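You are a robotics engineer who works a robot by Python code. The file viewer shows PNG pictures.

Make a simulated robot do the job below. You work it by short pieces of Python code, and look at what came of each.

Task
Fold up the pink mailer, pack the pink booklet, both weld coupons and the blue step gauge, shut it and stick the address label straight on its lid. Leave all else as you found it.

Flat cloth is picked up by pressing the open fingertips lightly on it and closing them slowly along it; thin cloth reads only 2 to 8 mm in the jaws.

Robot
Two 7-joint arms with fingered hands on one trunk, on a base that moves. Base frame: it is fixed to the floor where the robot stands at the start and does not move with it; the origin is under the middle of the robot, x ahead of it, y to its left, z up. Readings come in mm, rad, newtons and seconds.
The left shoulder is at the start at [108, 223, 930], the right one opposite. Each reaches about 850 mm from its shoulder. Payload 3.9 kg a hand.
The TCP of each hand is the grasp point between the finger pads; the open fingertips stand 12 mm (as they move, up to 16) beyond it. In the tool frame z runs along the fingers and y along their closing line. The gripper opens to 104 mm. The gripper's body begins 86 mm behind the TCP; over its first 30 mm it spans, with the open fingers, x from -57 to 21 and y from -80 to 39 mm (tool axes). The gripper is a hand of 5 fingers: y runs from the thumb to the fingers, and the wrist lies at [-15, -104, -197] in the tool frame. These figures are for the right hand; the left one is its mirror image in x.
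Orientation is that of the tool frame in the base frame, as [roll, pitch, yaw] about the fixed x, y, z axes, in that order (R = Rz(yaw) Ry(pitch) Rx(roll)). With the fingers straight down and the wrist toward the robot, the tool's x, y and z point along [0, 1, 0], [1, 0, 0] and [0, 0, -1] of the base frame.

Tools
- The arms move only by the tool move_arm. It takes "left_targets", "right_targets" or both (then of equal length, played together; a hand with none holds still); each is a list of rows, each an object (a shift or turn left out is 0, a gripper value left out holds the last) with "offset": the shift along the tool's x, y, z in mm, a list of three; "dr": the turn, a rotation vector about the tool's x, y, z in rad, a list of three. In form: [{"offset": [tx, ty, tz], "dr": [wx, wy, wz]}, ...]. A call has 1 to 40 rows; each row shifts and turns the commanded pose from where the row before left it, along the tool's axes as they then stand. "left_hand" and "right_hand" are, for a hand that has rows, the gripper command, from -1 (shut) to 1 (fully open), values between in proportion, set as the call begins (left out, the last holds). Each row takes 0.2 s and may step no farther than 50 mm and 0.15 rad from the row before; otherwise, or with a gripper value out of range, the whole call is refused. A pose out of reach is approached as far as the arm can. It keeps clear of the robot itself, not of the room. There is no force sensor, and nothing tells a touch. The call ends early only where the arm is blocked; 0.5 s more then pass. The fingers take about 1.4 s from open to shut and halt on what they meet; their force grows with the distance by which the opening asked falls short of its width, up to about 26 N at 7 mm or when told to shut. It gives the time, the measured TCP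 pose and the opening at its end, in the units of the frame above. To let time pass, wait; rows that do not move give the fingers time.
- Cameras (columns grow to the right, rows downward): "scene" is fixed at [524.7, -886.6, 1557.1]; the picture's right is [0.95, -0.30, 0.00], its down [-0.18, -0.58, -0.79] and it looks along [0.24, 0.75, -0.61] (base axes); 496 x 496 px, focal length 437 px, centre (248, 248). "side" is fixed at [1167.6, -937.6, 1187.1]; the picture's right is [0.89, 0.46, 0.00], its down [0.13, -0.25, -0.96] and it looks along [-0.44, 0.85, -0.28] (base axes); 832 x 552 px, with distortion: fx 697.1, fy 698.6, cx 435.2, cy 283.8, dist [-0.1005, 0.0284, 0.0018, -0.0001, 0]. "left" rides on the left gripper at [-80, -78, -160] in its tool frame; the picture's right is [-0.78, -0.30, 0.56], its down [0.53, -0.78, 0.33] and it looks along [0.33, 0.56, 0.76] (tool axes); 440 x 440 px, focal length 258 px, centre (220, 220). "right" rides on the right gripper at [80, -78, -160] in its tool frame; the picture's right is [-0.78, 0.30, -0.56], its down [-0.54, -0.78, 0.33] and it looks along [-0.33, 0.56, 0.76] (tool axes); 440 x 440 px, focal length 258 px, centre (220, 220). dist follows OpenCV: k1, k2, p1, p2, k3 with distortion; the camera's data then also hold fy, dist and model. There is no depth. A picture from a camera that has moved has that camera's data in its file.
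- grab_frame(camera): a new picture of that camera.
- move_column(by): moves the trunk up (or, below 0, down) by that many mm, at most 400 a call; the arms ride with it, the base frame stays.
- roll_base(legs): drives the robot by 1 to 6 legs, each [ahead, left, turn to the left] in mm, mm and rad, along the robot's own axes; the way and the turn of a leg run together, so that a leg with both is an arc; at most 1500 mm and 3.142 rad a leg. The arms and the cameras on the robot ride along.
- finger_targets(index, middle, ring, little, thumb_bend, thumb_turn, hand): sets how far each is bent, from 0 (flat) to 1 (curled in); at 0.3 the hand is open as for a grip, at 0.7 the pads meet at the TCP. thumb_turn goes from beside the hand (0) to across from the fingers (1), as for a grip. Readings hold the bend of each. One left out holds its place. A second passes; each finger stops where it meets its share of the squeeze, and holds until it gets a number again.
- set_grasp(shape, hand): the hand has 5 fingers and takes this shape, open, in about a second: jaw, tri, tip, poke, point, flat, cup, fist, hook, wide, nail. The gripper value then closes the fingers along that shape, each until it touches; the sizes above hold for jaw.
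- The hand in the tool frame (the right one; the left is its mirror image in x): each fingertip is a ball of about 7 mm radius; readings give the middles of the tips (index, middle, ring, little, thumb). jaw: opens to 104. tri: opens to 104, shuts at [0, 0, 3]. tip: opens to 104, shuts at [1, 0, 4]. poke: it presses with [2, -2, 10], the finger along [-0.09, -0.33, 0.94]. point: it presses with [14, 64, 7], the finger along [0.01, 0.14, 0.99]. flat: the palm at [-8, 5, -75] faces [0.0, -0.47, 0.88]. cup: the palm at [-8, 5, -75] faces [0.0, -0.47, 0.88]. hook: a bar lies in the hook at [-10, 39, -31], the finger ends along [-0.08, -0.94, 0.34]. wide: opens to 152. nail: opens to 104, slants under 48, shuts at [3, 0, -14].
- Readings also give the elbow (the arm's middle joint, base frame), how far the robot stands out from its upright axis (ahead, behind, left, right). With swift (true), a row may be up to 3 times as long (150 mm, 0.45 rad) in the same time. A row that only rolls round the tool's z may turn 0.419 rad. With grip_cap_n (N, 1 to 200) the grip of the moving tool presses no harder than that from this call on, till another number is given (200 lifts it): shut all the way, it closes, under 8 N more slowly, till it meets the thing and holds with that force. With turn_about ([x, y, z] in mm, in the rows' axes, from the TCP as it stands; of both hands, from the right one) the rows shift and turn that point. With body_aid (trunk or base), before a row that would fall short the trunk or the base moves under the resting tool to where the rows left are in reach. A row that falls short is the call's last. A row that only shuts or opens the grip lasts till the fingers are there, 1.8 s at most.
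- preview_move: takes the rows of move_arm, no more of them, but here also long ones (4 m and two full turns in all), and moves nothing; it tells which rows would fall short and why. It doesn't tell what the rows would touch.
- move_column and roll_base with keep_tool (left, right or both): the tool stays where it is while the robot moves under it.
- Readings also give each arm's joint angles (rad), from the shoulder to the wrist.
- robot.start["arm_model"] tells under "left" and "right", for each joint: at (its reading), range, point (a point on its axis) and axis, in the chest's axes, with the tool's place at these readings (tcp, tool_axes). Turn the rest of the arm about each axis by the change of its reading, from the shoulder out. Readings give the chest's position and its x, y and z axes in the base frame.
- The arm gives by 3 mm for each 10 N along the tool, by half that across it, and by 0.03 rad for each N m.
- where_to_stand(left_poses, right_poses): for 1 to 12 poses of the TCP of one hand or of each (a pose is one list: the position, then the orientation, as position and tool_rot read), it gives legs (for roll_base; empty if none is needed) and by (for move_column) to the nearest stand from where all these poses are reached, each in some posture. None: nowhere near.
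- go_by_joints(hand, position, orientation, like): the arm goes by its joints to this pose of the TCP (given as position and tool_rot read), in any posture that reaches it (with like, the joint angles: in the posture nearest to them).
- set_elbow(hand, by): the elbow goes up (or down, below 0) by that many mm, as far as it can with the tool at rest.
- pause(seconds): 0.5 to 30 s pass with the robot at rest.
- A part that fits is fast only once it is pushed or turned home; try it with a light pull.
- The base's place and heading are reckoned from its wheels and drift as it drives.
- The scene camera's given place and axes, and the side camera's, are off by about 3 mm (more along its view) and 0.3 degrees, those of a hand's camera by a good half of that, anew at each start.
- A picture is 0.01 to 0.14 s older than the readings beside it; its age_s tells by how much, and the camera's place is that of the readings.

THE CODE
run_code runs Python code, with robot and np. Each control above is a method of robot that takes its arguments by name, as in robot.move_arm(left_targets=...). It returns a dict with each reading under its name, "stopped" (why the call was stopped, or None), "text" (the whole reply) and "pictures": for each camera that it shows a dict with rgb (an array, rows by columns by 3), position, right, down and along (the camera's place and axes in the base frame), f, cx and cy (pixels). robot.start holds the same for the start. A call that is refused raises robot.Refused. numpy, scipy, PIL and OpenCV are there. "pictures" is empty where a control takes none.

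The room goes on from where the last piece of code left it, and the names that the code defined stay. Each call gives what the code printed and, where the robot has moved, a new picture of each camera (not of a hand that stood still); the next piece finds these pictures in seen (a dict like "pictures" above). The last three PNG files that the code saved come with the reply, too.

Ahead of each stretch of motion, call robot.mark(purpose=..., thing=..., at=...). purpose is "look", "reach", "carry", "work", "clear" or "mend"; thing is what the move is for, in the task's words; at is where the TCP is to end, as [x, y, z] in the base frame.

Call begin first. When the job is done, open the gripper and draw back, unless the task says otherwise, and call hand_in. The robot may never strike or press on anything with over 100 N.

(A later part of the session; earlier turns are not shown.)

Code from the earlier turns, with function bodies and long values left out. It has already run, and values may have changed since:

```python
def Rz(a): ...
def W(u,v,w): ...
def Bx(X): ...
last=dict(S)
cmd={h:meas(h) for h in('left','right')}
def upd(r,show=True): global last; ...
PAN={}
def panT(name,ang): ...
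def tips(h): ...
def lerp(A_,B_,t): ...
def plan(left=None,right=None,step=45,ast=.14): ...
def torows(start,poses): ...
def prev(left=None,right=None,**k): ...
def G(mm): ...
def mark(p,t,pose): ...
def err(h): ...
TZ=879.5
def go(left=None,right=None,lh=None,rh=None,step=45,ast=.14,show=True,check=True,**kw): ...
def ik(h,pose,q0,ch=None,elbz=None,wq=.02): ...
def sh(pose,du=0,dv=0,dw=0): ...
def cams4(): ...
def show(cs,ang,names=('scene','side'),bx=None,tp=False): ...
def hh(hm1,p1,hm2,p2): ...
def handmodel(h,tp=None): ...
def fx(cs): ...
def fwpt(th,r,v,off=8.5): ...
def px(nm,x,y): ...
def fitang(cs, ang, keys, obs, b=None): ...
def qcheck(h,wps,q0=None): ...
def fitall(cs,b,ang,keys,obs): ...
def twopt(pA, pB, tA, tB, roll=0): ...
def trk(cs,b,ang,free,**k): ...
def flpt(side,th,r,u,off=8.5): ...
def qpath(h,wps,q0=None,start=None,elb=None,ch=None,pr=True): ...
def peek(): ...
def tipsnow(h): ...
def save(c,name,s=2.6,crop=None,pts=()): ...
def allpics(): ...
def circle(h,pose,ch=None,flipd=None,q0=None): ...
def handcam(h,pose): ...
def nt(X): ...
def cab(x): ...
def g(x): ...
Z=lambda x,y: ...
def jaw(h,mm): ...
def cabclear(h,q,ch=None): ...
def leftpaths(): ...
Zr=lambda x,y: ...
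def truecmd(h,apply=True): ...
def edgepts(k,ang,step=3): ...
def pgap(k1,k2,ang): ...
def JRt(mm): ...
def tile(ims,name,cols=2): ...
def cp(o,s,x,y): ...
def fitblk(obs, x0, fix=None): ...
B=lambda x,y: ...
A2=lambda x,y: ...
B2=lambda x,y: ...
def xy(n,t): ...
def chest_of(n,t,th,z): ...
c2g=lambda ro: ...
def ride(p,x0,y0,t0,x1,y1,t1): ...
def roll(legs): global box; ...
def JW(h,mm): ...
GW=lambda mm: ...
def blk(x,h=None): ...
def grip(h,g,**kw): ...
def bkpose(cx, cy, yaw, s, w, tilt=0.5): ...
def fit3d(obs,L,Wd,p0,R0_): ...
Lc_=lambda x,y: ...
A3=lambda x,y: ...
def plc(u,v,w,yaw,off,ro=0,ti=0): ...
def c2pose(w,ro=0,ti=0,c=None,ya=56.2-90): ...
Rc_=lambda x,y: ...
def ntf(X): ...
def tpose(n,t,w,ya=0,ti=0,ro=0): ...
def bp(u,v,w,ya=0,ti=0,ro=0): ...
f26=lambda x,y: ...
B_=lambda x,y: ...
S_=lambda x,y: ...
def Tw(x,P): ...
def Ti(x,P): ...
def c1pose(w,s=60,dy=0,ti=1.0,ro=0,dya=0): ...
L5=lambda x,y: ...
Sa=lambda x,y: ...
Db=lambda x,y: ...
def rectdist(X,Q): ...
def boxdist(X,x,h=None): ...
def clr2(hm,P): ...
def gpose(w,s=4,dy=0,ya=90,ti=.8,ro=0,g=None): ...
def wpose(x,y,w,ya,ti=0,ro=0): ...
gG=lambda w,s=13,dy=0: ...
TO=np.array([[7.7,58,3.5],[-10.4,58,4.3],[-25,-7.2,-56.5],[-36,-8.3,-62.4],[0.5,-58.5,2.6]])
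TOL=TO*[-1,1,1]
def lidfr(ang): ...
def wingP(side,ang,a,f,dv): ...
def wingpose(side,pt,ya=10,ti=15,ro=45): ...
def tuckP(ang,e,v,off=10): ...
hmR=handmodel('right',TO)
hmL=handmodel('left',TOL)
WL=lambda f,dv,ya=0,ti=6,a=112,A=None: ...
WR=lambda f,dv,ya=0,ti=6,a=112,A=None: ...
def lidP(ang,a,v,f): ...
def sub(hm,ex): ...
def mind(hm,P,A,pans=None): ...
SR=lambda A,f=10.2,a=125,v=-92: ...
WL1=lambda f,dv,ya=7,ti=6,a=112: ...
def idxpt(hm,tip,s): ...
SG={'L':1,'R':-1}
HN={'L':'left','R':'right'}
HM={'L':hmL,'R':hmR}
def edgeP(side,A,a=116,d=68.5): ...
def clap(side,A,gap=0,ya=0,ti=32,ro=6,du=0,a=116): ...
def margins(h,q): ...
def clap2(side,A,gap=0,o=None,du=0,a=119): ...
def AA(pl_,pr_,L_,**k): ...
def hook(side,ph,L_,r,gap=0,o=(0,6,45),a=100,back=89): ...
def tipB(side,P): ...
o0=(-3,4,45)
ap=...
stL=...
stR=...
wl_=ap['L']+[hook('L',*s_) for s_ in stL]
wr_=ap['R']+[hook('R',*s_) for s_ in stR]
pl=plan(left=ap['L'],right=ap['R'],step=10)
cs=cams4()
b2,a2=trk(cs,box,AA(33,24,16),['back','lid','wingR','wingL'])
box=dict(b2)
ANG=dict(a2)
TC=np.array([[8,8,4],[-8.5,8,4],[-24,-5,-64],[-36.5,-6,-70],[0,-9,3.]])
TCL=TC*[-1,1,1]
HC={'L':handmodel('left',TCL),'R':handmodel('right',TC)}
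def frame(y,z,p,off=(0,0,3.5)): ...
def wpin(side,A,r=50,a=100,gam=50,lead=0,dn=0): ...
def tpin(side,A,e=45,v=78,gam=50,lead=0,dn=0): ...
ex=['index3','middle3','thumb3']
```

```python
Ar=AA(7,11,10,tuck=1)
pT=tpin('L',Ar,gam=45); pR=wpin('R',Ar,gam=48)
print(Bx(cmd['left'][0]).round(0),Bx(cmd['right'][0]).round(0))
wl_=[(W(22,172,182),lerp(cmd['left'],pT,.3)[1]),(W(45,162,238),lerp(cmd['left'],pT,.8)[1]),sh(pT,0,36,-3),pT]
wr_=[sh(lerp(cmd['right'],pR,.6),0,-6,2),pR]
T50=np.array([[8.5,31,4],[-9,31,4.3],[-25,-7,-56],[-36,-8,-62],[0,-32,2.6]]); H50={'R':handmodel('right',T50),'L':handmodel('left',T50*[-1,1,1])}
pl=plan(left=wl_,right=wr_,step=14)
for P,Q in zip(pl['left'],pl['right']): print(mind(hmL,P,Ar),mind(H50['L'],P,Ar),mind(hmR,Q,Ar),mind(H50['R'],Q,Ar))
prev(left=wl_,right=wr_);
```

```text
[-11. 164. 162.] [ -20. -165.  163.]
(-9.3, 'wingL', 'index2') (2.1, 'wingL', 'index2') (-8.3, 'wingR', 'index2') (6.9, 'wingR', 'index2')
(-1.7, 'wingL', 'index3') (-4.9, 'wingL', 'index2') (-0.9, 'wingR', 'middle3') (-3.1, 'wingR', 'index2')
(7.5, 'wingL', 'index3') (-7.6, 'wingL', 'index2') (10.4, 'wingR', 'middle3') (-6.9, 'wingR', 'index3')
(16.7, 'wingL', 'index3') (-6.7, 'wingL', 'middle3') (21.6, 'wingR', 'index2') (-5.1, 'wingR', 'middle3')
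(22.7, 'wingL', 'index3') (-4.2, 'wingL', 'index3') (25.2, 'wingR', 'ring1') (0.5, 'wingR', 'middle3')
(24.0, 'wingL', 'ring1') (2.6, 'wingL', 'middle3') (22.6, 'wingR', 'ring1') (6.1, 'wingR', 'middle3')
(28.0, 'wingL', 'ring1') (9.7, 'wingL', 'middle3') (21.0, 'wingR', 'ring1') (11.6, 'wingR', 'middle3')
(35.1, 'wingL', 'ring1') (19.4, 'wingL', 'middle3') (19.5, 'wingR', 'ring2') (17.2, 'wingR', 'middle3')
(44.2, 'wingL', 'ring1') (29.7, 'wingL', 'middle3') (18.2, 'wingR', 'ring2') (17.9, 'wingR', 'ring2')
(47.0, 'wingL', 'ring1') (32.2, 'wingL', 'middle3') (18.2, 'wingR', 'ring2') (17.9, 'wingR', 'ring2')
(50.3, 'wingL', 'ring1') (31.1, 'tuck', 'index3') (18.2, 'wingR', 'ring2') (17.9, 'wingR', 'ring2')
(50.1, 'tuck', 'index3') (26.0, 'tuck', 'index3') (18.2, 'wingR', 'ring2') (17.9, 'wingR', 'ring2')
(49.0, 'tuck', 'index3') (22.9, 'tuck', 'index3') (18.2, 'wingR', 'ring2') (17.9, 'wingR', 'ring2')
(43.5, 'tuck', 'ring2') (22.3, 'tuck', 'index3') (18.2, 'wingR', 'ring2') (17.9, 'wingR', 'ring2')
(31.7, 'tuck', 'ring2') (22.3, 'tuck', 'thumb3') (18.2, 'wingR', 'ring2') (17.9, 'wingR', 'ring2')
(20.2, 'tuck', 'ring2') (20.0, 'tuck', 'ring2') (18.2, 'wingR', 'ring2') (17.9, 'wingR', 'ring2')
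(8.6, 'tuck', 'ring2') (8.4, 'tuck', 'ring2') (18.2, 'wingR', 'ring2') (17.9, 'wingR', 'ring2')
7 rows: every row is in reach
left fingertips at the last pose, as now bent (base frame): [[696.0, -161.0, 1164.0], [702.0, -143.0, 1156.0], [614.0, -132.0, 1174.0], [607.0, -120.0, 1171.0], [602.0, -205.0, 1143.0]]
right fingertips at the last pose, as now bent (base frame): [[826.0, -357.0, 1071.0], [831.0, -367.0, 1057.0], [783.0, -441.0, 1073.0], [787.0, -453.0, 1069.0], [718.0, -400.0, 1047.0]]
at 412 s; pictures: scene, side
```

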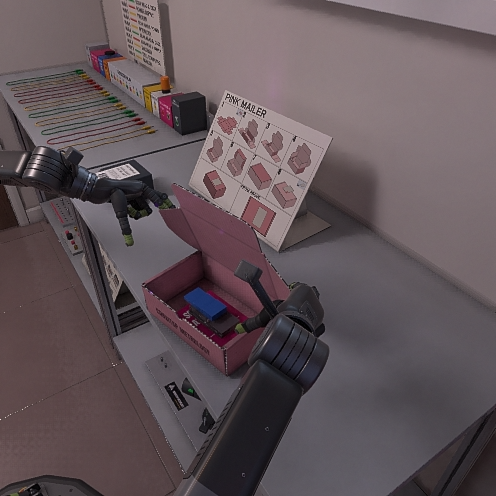

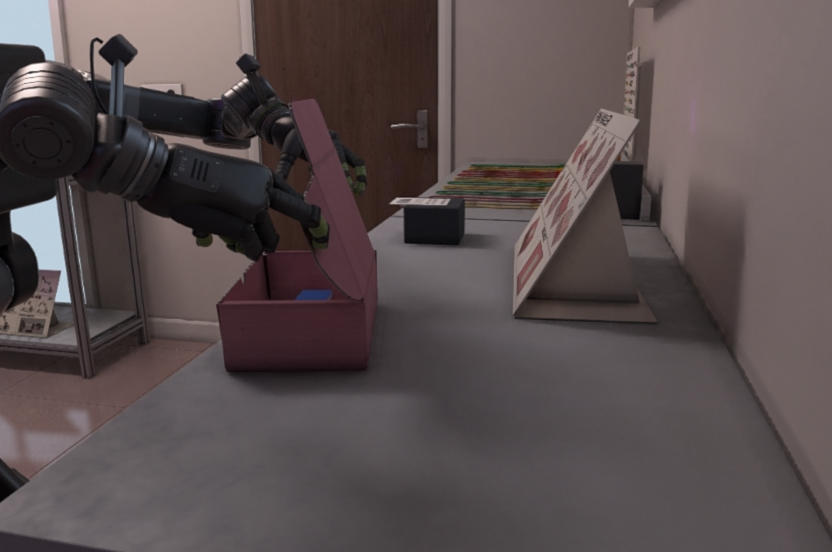

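```python
mark('reach','pink mailer',pT)
go(left=wl_[:1],right=wr_[:1],step=30,show=False)
go(left=wl_[1:],right=wr_[1:],lh=G(40),rh=G(40),step=35)
cs=cams4()
b2,a2=trk(cs,box,Ar,['back','lid','wingR','wingL','tuck'])
show(cs,a2,('left','right','side'),bx=b2,tp=True)
print(last['left_fingertips'],last['right_fingertips'])
```

```text
t 414.7 stopped: None
left box [ 47.2  80.9 272.3] err(box) [ 0.4  0.4 -3.1] rot 1.0 w 40.0 q [ 1.54  0.54 -1.21  1.68  0.9  -0.99  1.58] elb [ 243.   73. 1167.]
right box [  54.4 -161.4  177.2] err(box) [ 1.4  0.2 -0.3] rot 0.4 w 40.7 q [ 1.14  0.86 -0.85  1.31  1.7  -0.78  0.41] elb [ 463. -739. 1088.]
track n 297 med 0.4 pose [ 648.7 -268.7   29.3] tilt  {'back': (89.2, 0.6), 'lid': (7.7, 0.9), 'wingR': (17.9, 3.5), 'wingL': (6.1, 1.1), 'tuck': (2.4, 1.3)}
[[-8.9, 26.2, 4.3], [9.2, 27.4, 3.6], [24.7, -7.2, -55.5], [35.7, -7.8, -61.4], [0.2, -27.4, 3.0]] [[9.1, 27.2, 4.7], [-9.1, 27.3, 3.2], [-25.5, -6.7, -54.8], [-35.9, -7.6, -61.9], [-0.3, -28.6, 3.4]]
at 415 s; pictures: scene, right, left, side, a.png, b.png, c.png
```

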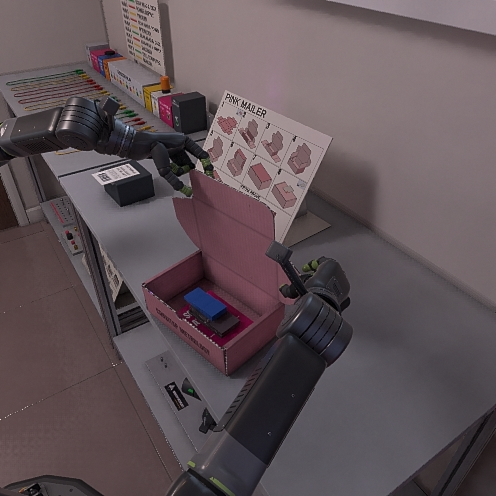

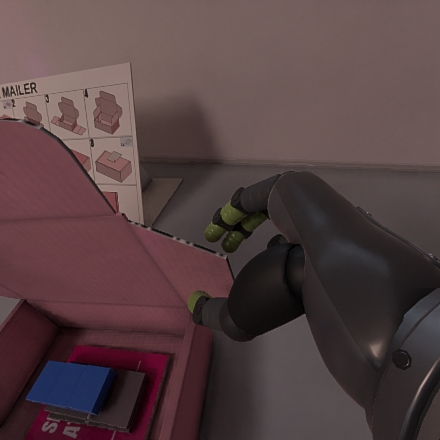

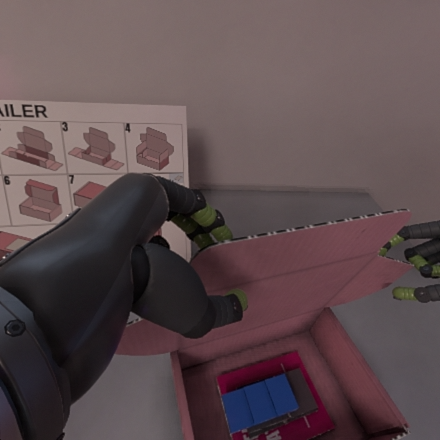

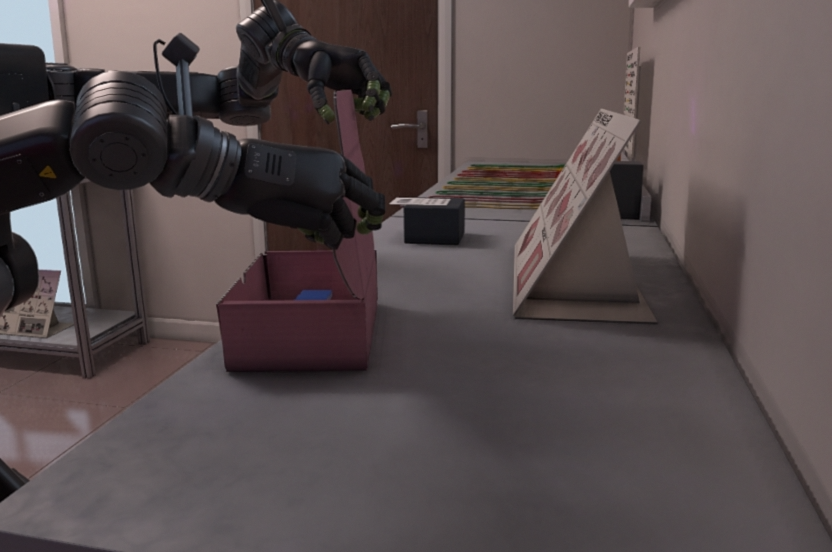

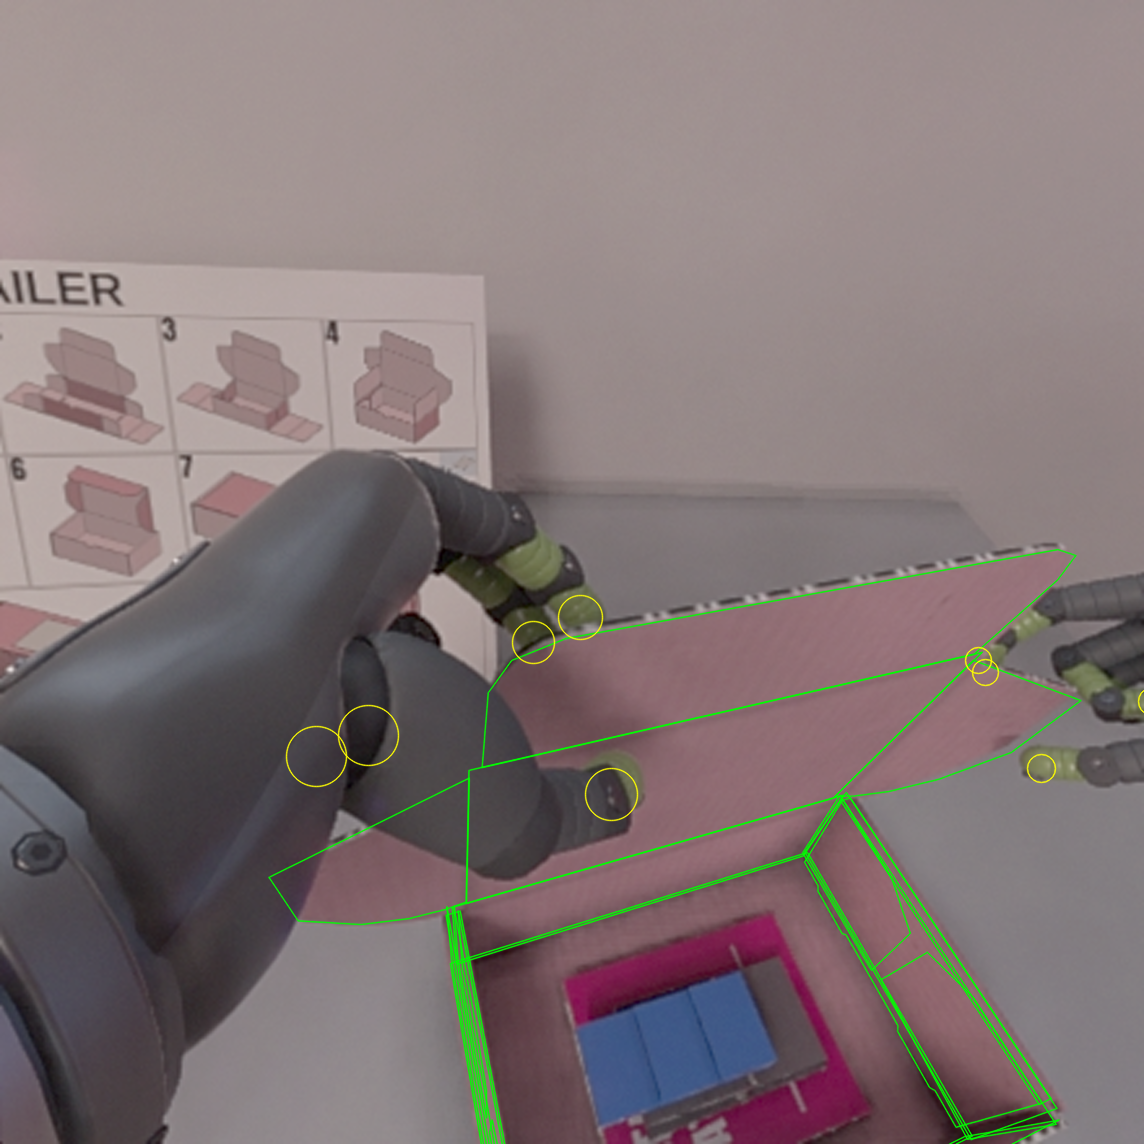

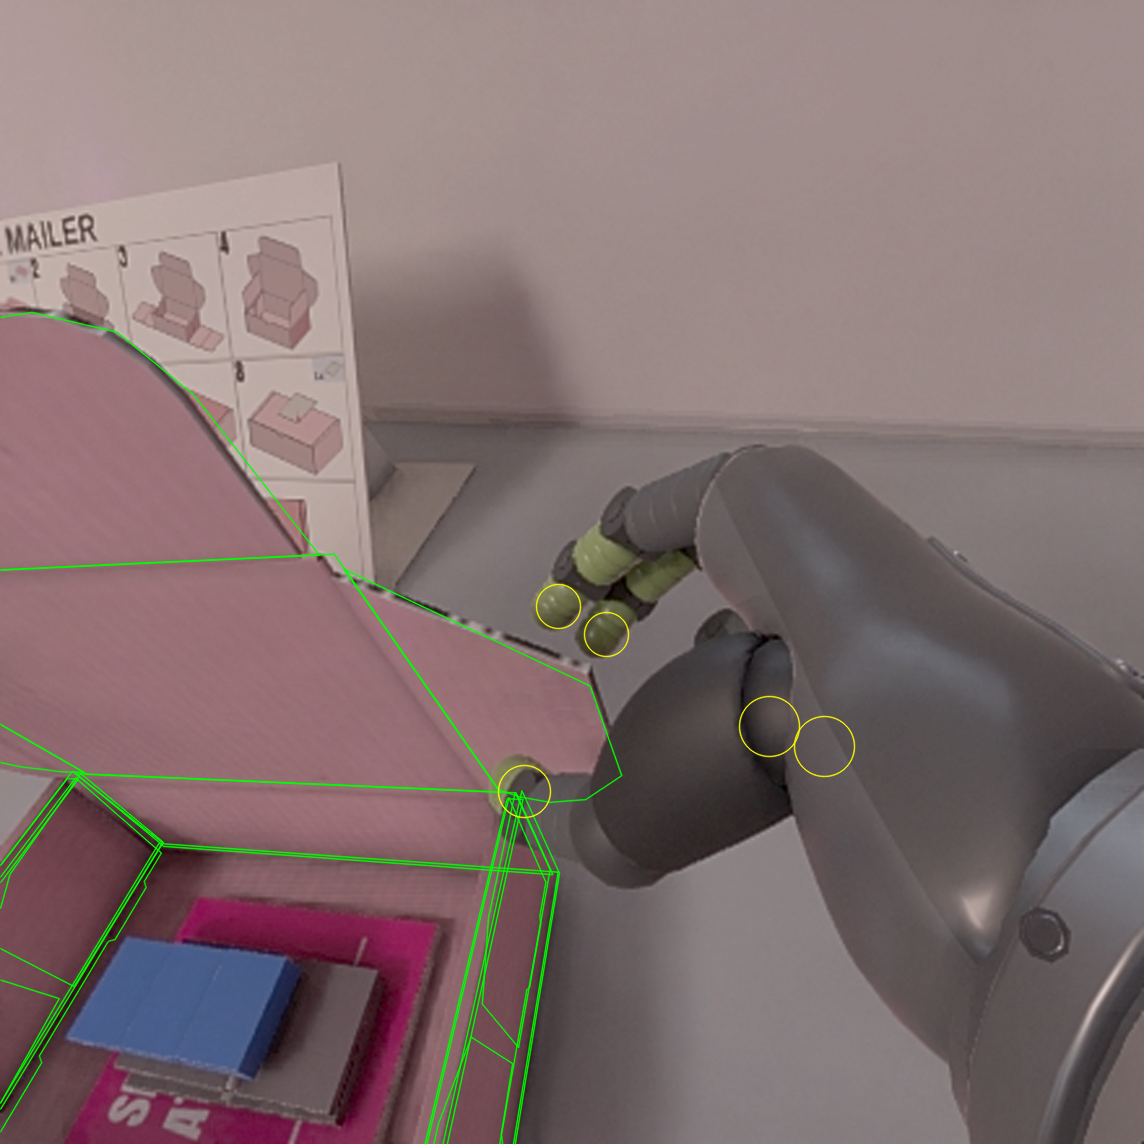

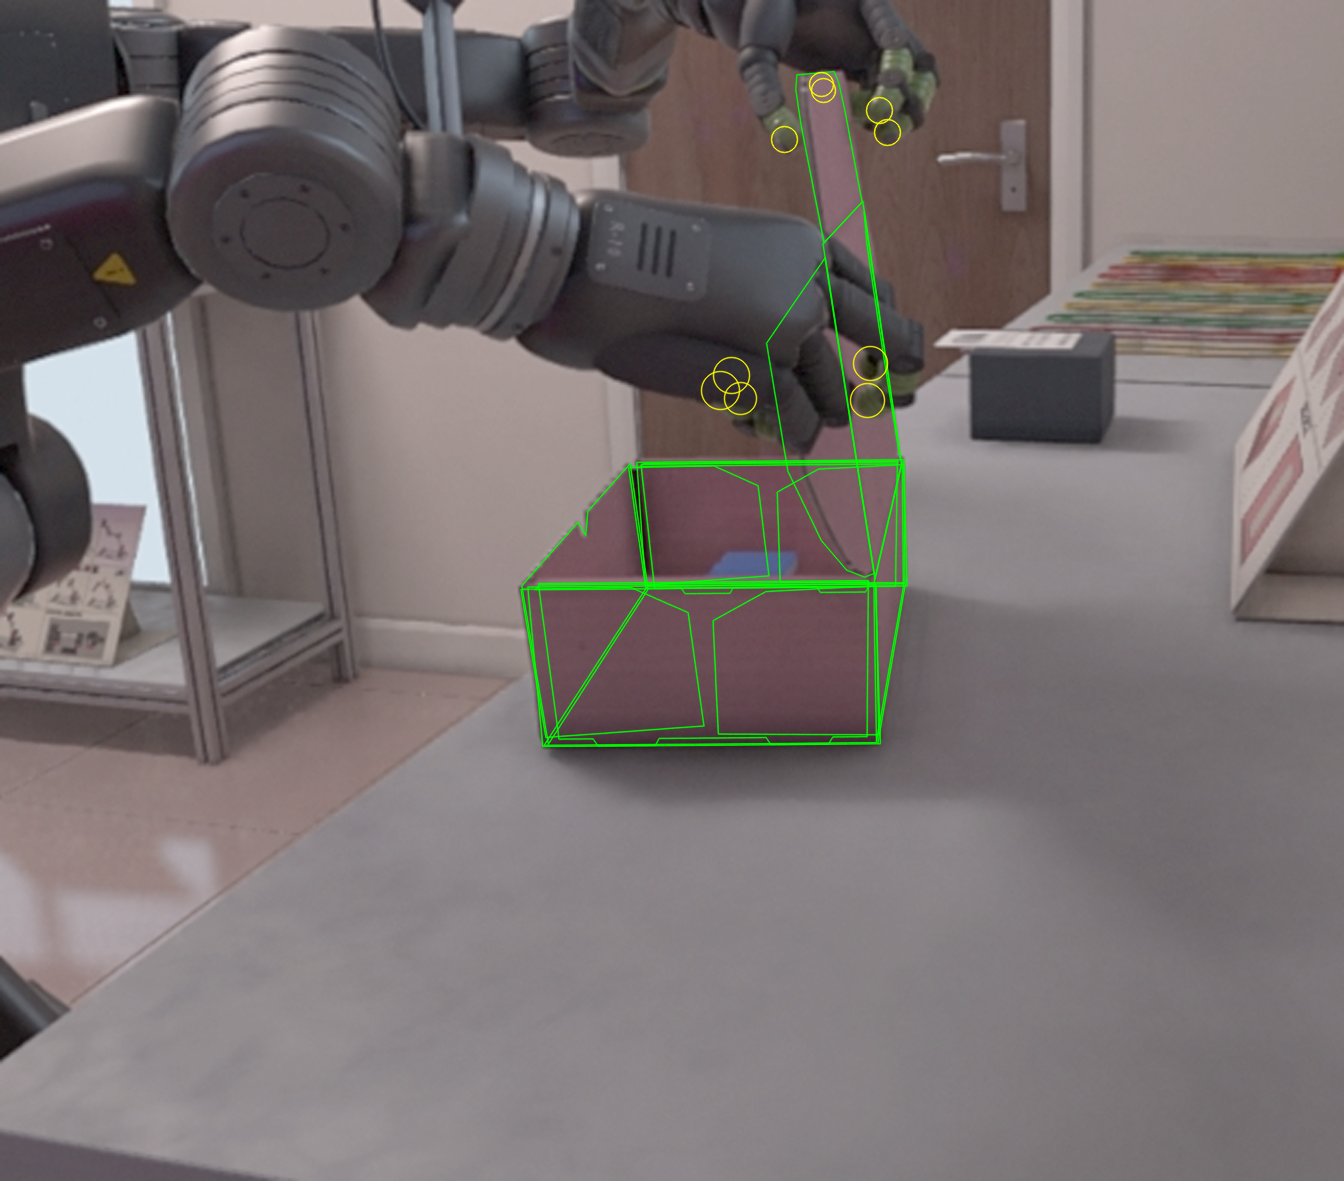

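```python
pR=sh(pR,1,4,0)
r=robot.move_arm(left_targets=[{'offset':[0,0,0]}]*6,right_targets=torows(cmd['right'],[pR]*6),left_hand=-1,right_hand=-1,grip_cap_n=200); cmd['right']=pR; upd(r)
print(last['left_fingertips'],last['right_fingertips'])
mark('work','pink mailer',tpin('L',AA(7,11,10,tuck=92),gam=45))
wl_=[tpin('L',AA(7,11,L_,tuck=tau),gam=45,lead=ld) for tau,L_,ld in((6,11,3),(13,12,5),(21,12,6),(30,12,6),(39,11,6),(48,11,6))]
go(left=wl_,ast=.145)
cs=cams4()
b2,a2=trk(cs,box,AA(7,11,11,tuck=48),['back','lid','wingL','tuck'])
show(cs,a2,('left','scene','side'),bx=b2,tp=True)
```

```text
t 416.4 stopped: None
left box [ 47.5  80.3 272.8] err(box) [ 0.8 -0.2 -2.6] rot 1.0 w 4.0 q [ 1.54  0.55 -1.21  1.68  0.9  -0.99  1.58] elb [ 243.   73. 1167.]
right box [  53.7 -156.2  176.9] err(box) [-0.2  1.4 -0.6] rot 0.4 w 3.6 q [ 1.14  0.85 -0.86  1.32  1.69 -0.78  0.43] elb [ 463. -738. 1091.]
[[-8.6, 5.0, 4.2], [8.6, 7.8, 3.7], [24.7, -7.2, -55.5], [35.7, -7.8, -61.4], [0.3, -12.0, 2.6]] [[9.0, 5.6, 4.4], [-8.7, 7.9, 3.6], [-23.7, -6.9, -54.7], [-35.9, -7.6, -61.9], [-0.5, -11.8, 2.8]]
t 419.3 stopped: None
left box [ 11.6  79.6 258.3] err(box) [-0.4 -0.9  5.2] rot 0.6 w 0.7 q [ 1.06  0.59 -1.17  1.95 -0.59 -0.72  1.89] elb [ 200.   71. 1039.]
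right box [  52.2 -156.2  176.4] err(box) [-1.7  1.4 -1.1] rot 0.4 w 0.1 q [ 1.14  0.85 -0.85  1.31  1.7  -0.78  0.42] elb [ 464. -736. 1090.]
track n 271 med 0.48 pose [ 649.  -268.8   29.3] tilt  {'back': (89.6, 0.5), 'lid': (18.1, 1.0), 'wingL': (3.2, 1.2), 'tuck': (-9.4, 2.8)}
at 419 s; pictures: scene, right, left, side, a.png, b.png, c.png
```

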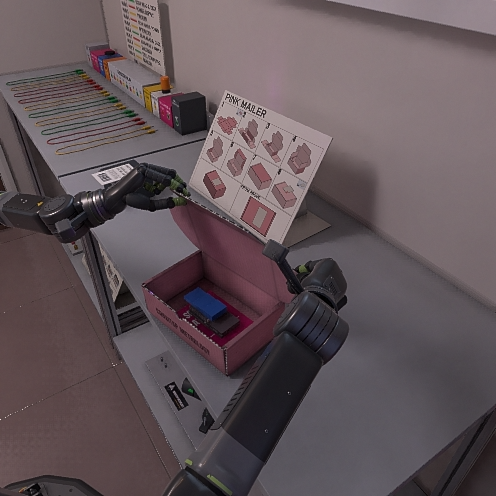

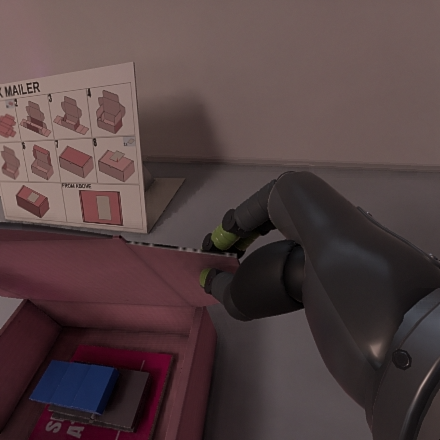

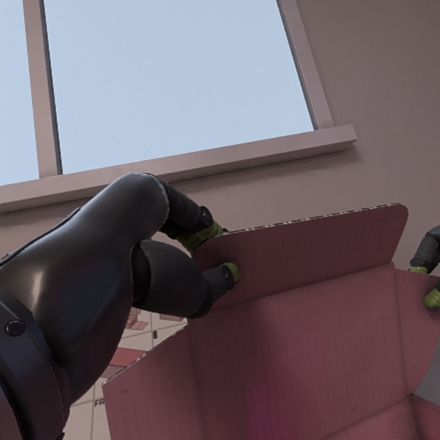

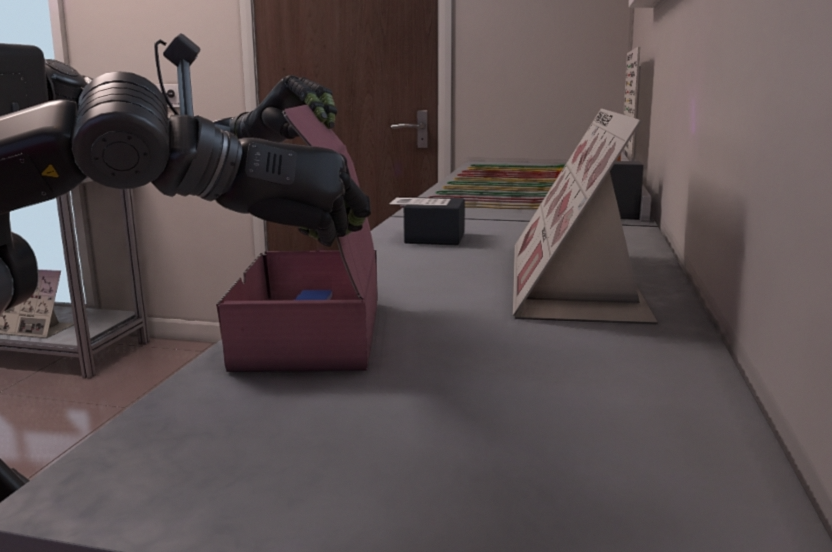

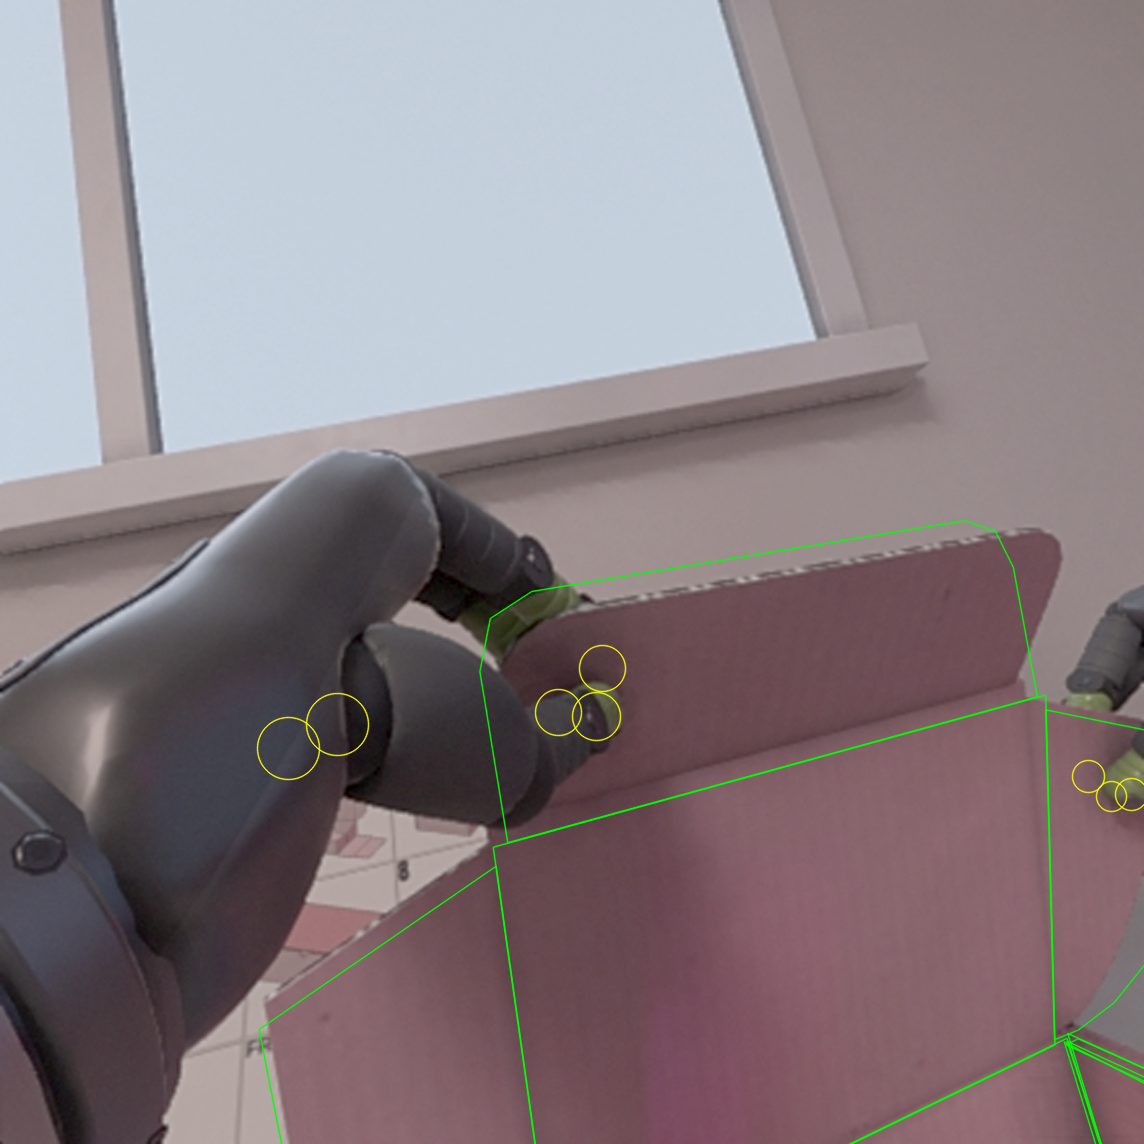

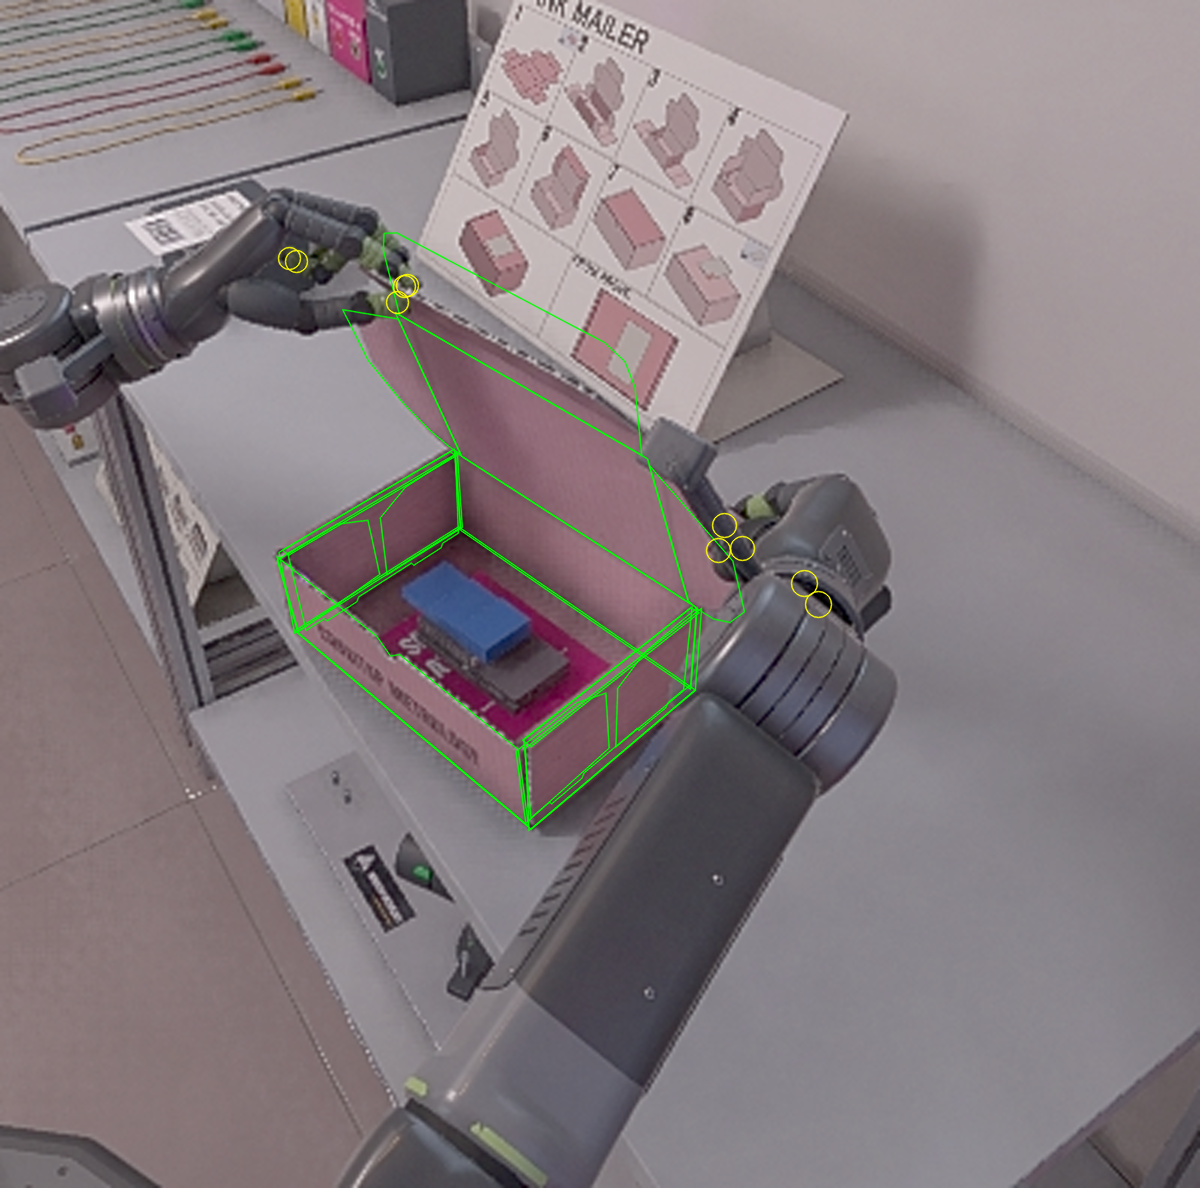

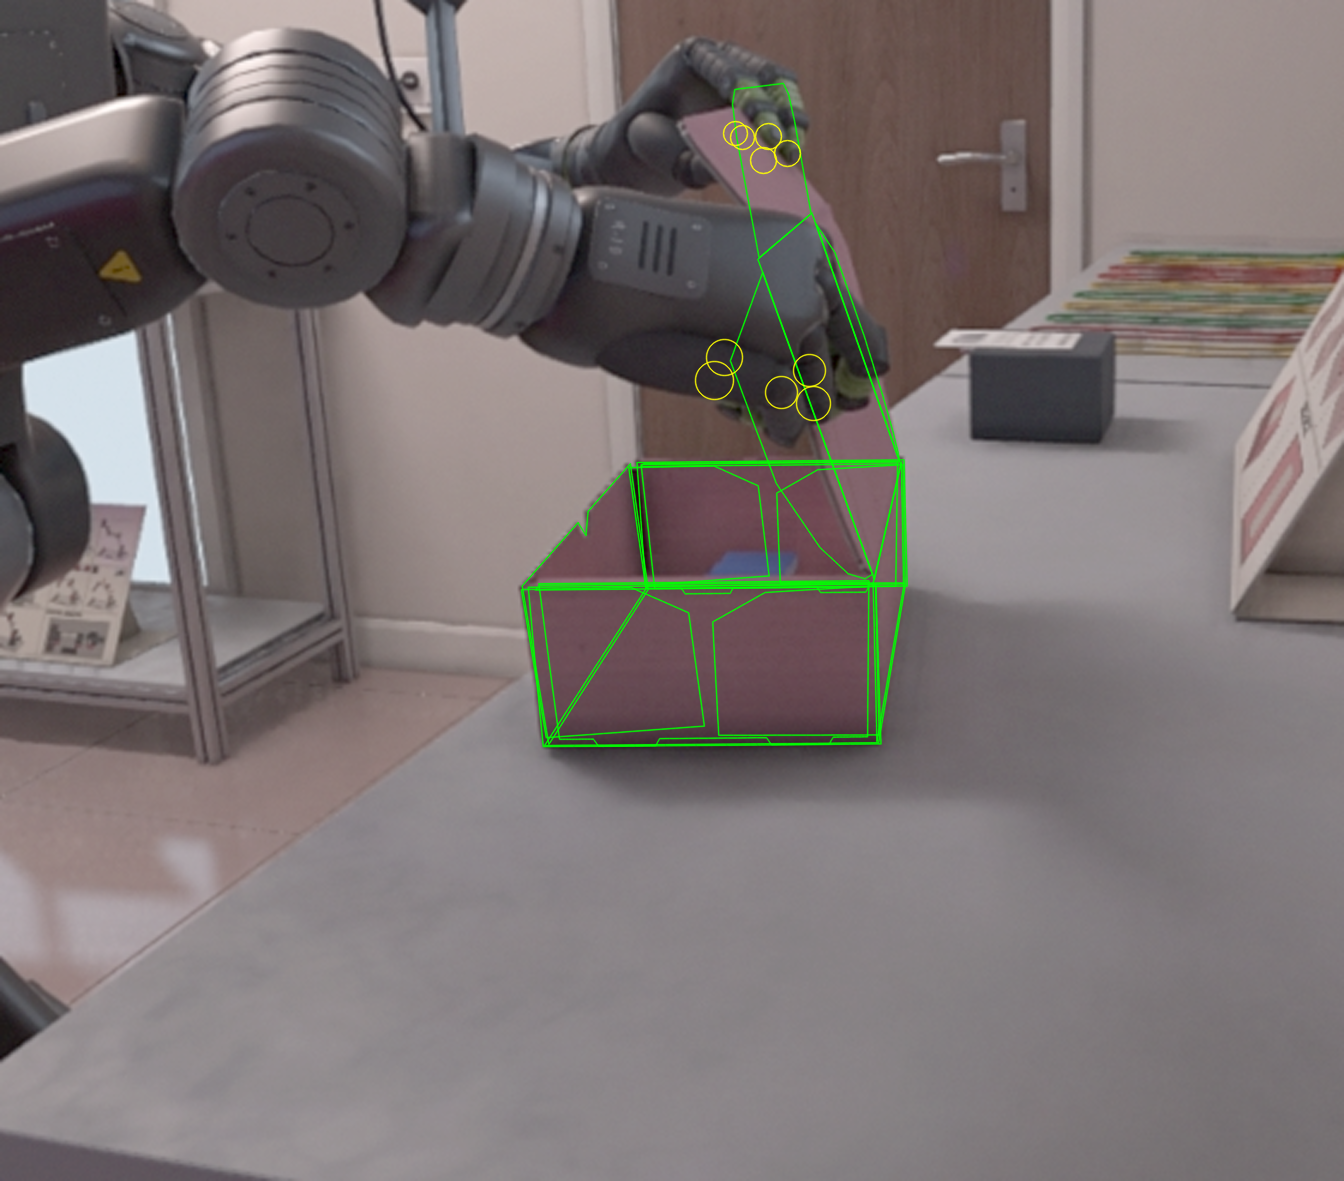

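```python
import inspect
print(PAN)
cs=cams4()
A=AA(5,11,13,tuck=38)
show(cs,A,('scene','side','left'),tp=True)
print(Bx(tips('left')).round(1),Bx(tips('right')).round(1),err('left'),err('right'),last['left_opening'] if 'left_opening' in last else [k for k in last])
```

```text
{'base': (None, None, [(-77.5, -120.5), (-77.5, 120.5), (77.5, 120.5), (77.5, -120.5)]), 'front': ('base', ((-77.5, 0), (0, 1)), [(-77.5, -117), (-155, -117), (-155, -11), (-145, 0), (-155, 11), (-155, 117), (-77.5, 117)]), 'back': ('base', ((77.5, 0), (0, -1)), [(77.5, -117), (154.5, -117), (154.5, 117), (77.5, 117)]), 'lid': ('back', ((154.5, 0), (0, -1)), [(154.5, -110), (307, -110), (307, 110), (154.5, 110)]), 'tuck': ('lid', ((307, 0), (0, -1)), [(307, -105.6), (358, -105.6), (373, -100), (379, -86), (379, 86), (373, 100), (358, 105.6), (307, 105.6)]), 'ftL': ('front', ((0, 117), (1, 0)), [(-80.5, 117), (-80.5, 191.5), (-136, 191.5), (-150, 167), (-153, 117)]), 'btL': ('back', ((0, 117), (1, 0)), [(80.5, 117), (80.5, 191.5), (136, 191.5), (150, 167), (153, 117)]), 'outL': ('base', ((0, 120.5), (1, 0)), [(-78.5, 120.5), (-78.5, 198), (78.5, 198), (78.5, 120.5)]), 'rimL': ('outL', ((0, 198), (1, 0)), [(-75, 198), (-75, 205), (75, 205), (75, 198)]), 'inL': ('rimL', ((0, 205), (1, 0)), [(-75, 205), (-72, 281), (-56, 281), (-54, 284.5), (-27, 284.5), (-25, 281), (25, 281), (27, 284.5), (54, 284.5), (56, 281), (72, 281), (75, 205)]), 'wingL': ('lid', ((0, 110), (1, 0)), [(157, 110), (159, 121), (168, 138), (188, 158), (224, 178), (277, 178), (301, 110)]), 'ftR': ('front', ((0, -117), (-1, 0)), [(-80.5, -117), (-80.5, -191.5), (-136, -191.5), (-150, -167), (-153, -117)]), 'btR': ('back', ((0, -117), (-1, 0)), [(80.5, -117), (80.5, -191.5), (136, -191.5), (150, -167), (153, -117)]), 'outR': ('base',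 ((0, -120.5), (-1, 0)), [(-78.5, -120.5), (-78.5, -198), (78.5, -198), (78.5, -120.5)]), 'rimR': ('outR', ((0, -198), (-1, 0)), [(-75, -198), (-75, -205), (75, -205), (75, -198)]), 'inR': ('rimR', ((0, -205), (-1, 0)), [(-75, -205), (-72, -281), (-56, -281), (-54, -284.5), (-27, -284.5), (-25, -281), (25, -281), (27, -284.5), (54, -284.5), (56, -281), (72, -281), (75, -205)]), 'wingR': ('lid', ((0, -110), (-1, 0)), [(157, -110), (159, -121), (168, -138), (188, -158), (224, -178), (277, -178), (301, -110)])}
[[ 13.5  71.  267.2]
 [ 21.3  84.9 257.2]
 [-15.4 144.  266. ]
 [-13.  155.1 263.1]
 [  9.3  77.1 254.1]] [[  56.  -148.5  181.2]
 [  58.5 -160.6  169.5]
 [  32.6 -220.4  199.2]
 [  30.5 -231.3  193. ]
 [  44.7 -154.1  172.9]] [-0.37151517 -0.86157086  5.19817938] [-1.69270252  1.4259319  -1.09922308] ['stopped', 'text', 'time_s', 'left_position', 'left_tool_rot', 'left_width', 'left_shape', 'left_bend', 'left_fingertips', 'left_joint angles', 'left_elbow', 'right_position', 'right_tool_rot', 'right_width', 'right_shape', 'right_bend', 'right_fingertips', 'right_joint angles', 'right_elbow', 'trunk travel left (down, up)', 'robot x, y, heading', 'stands out', 'chest position', 'chest axes', "left joints allow a turn about the tool's z of", "right joints allow a turn about the tool's z of", 'right hand out of reach, approached as far as the arm can', 'stopped in row 3 (right hand)']
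at 419 s; pictures: a.png, b.png, c.png
```

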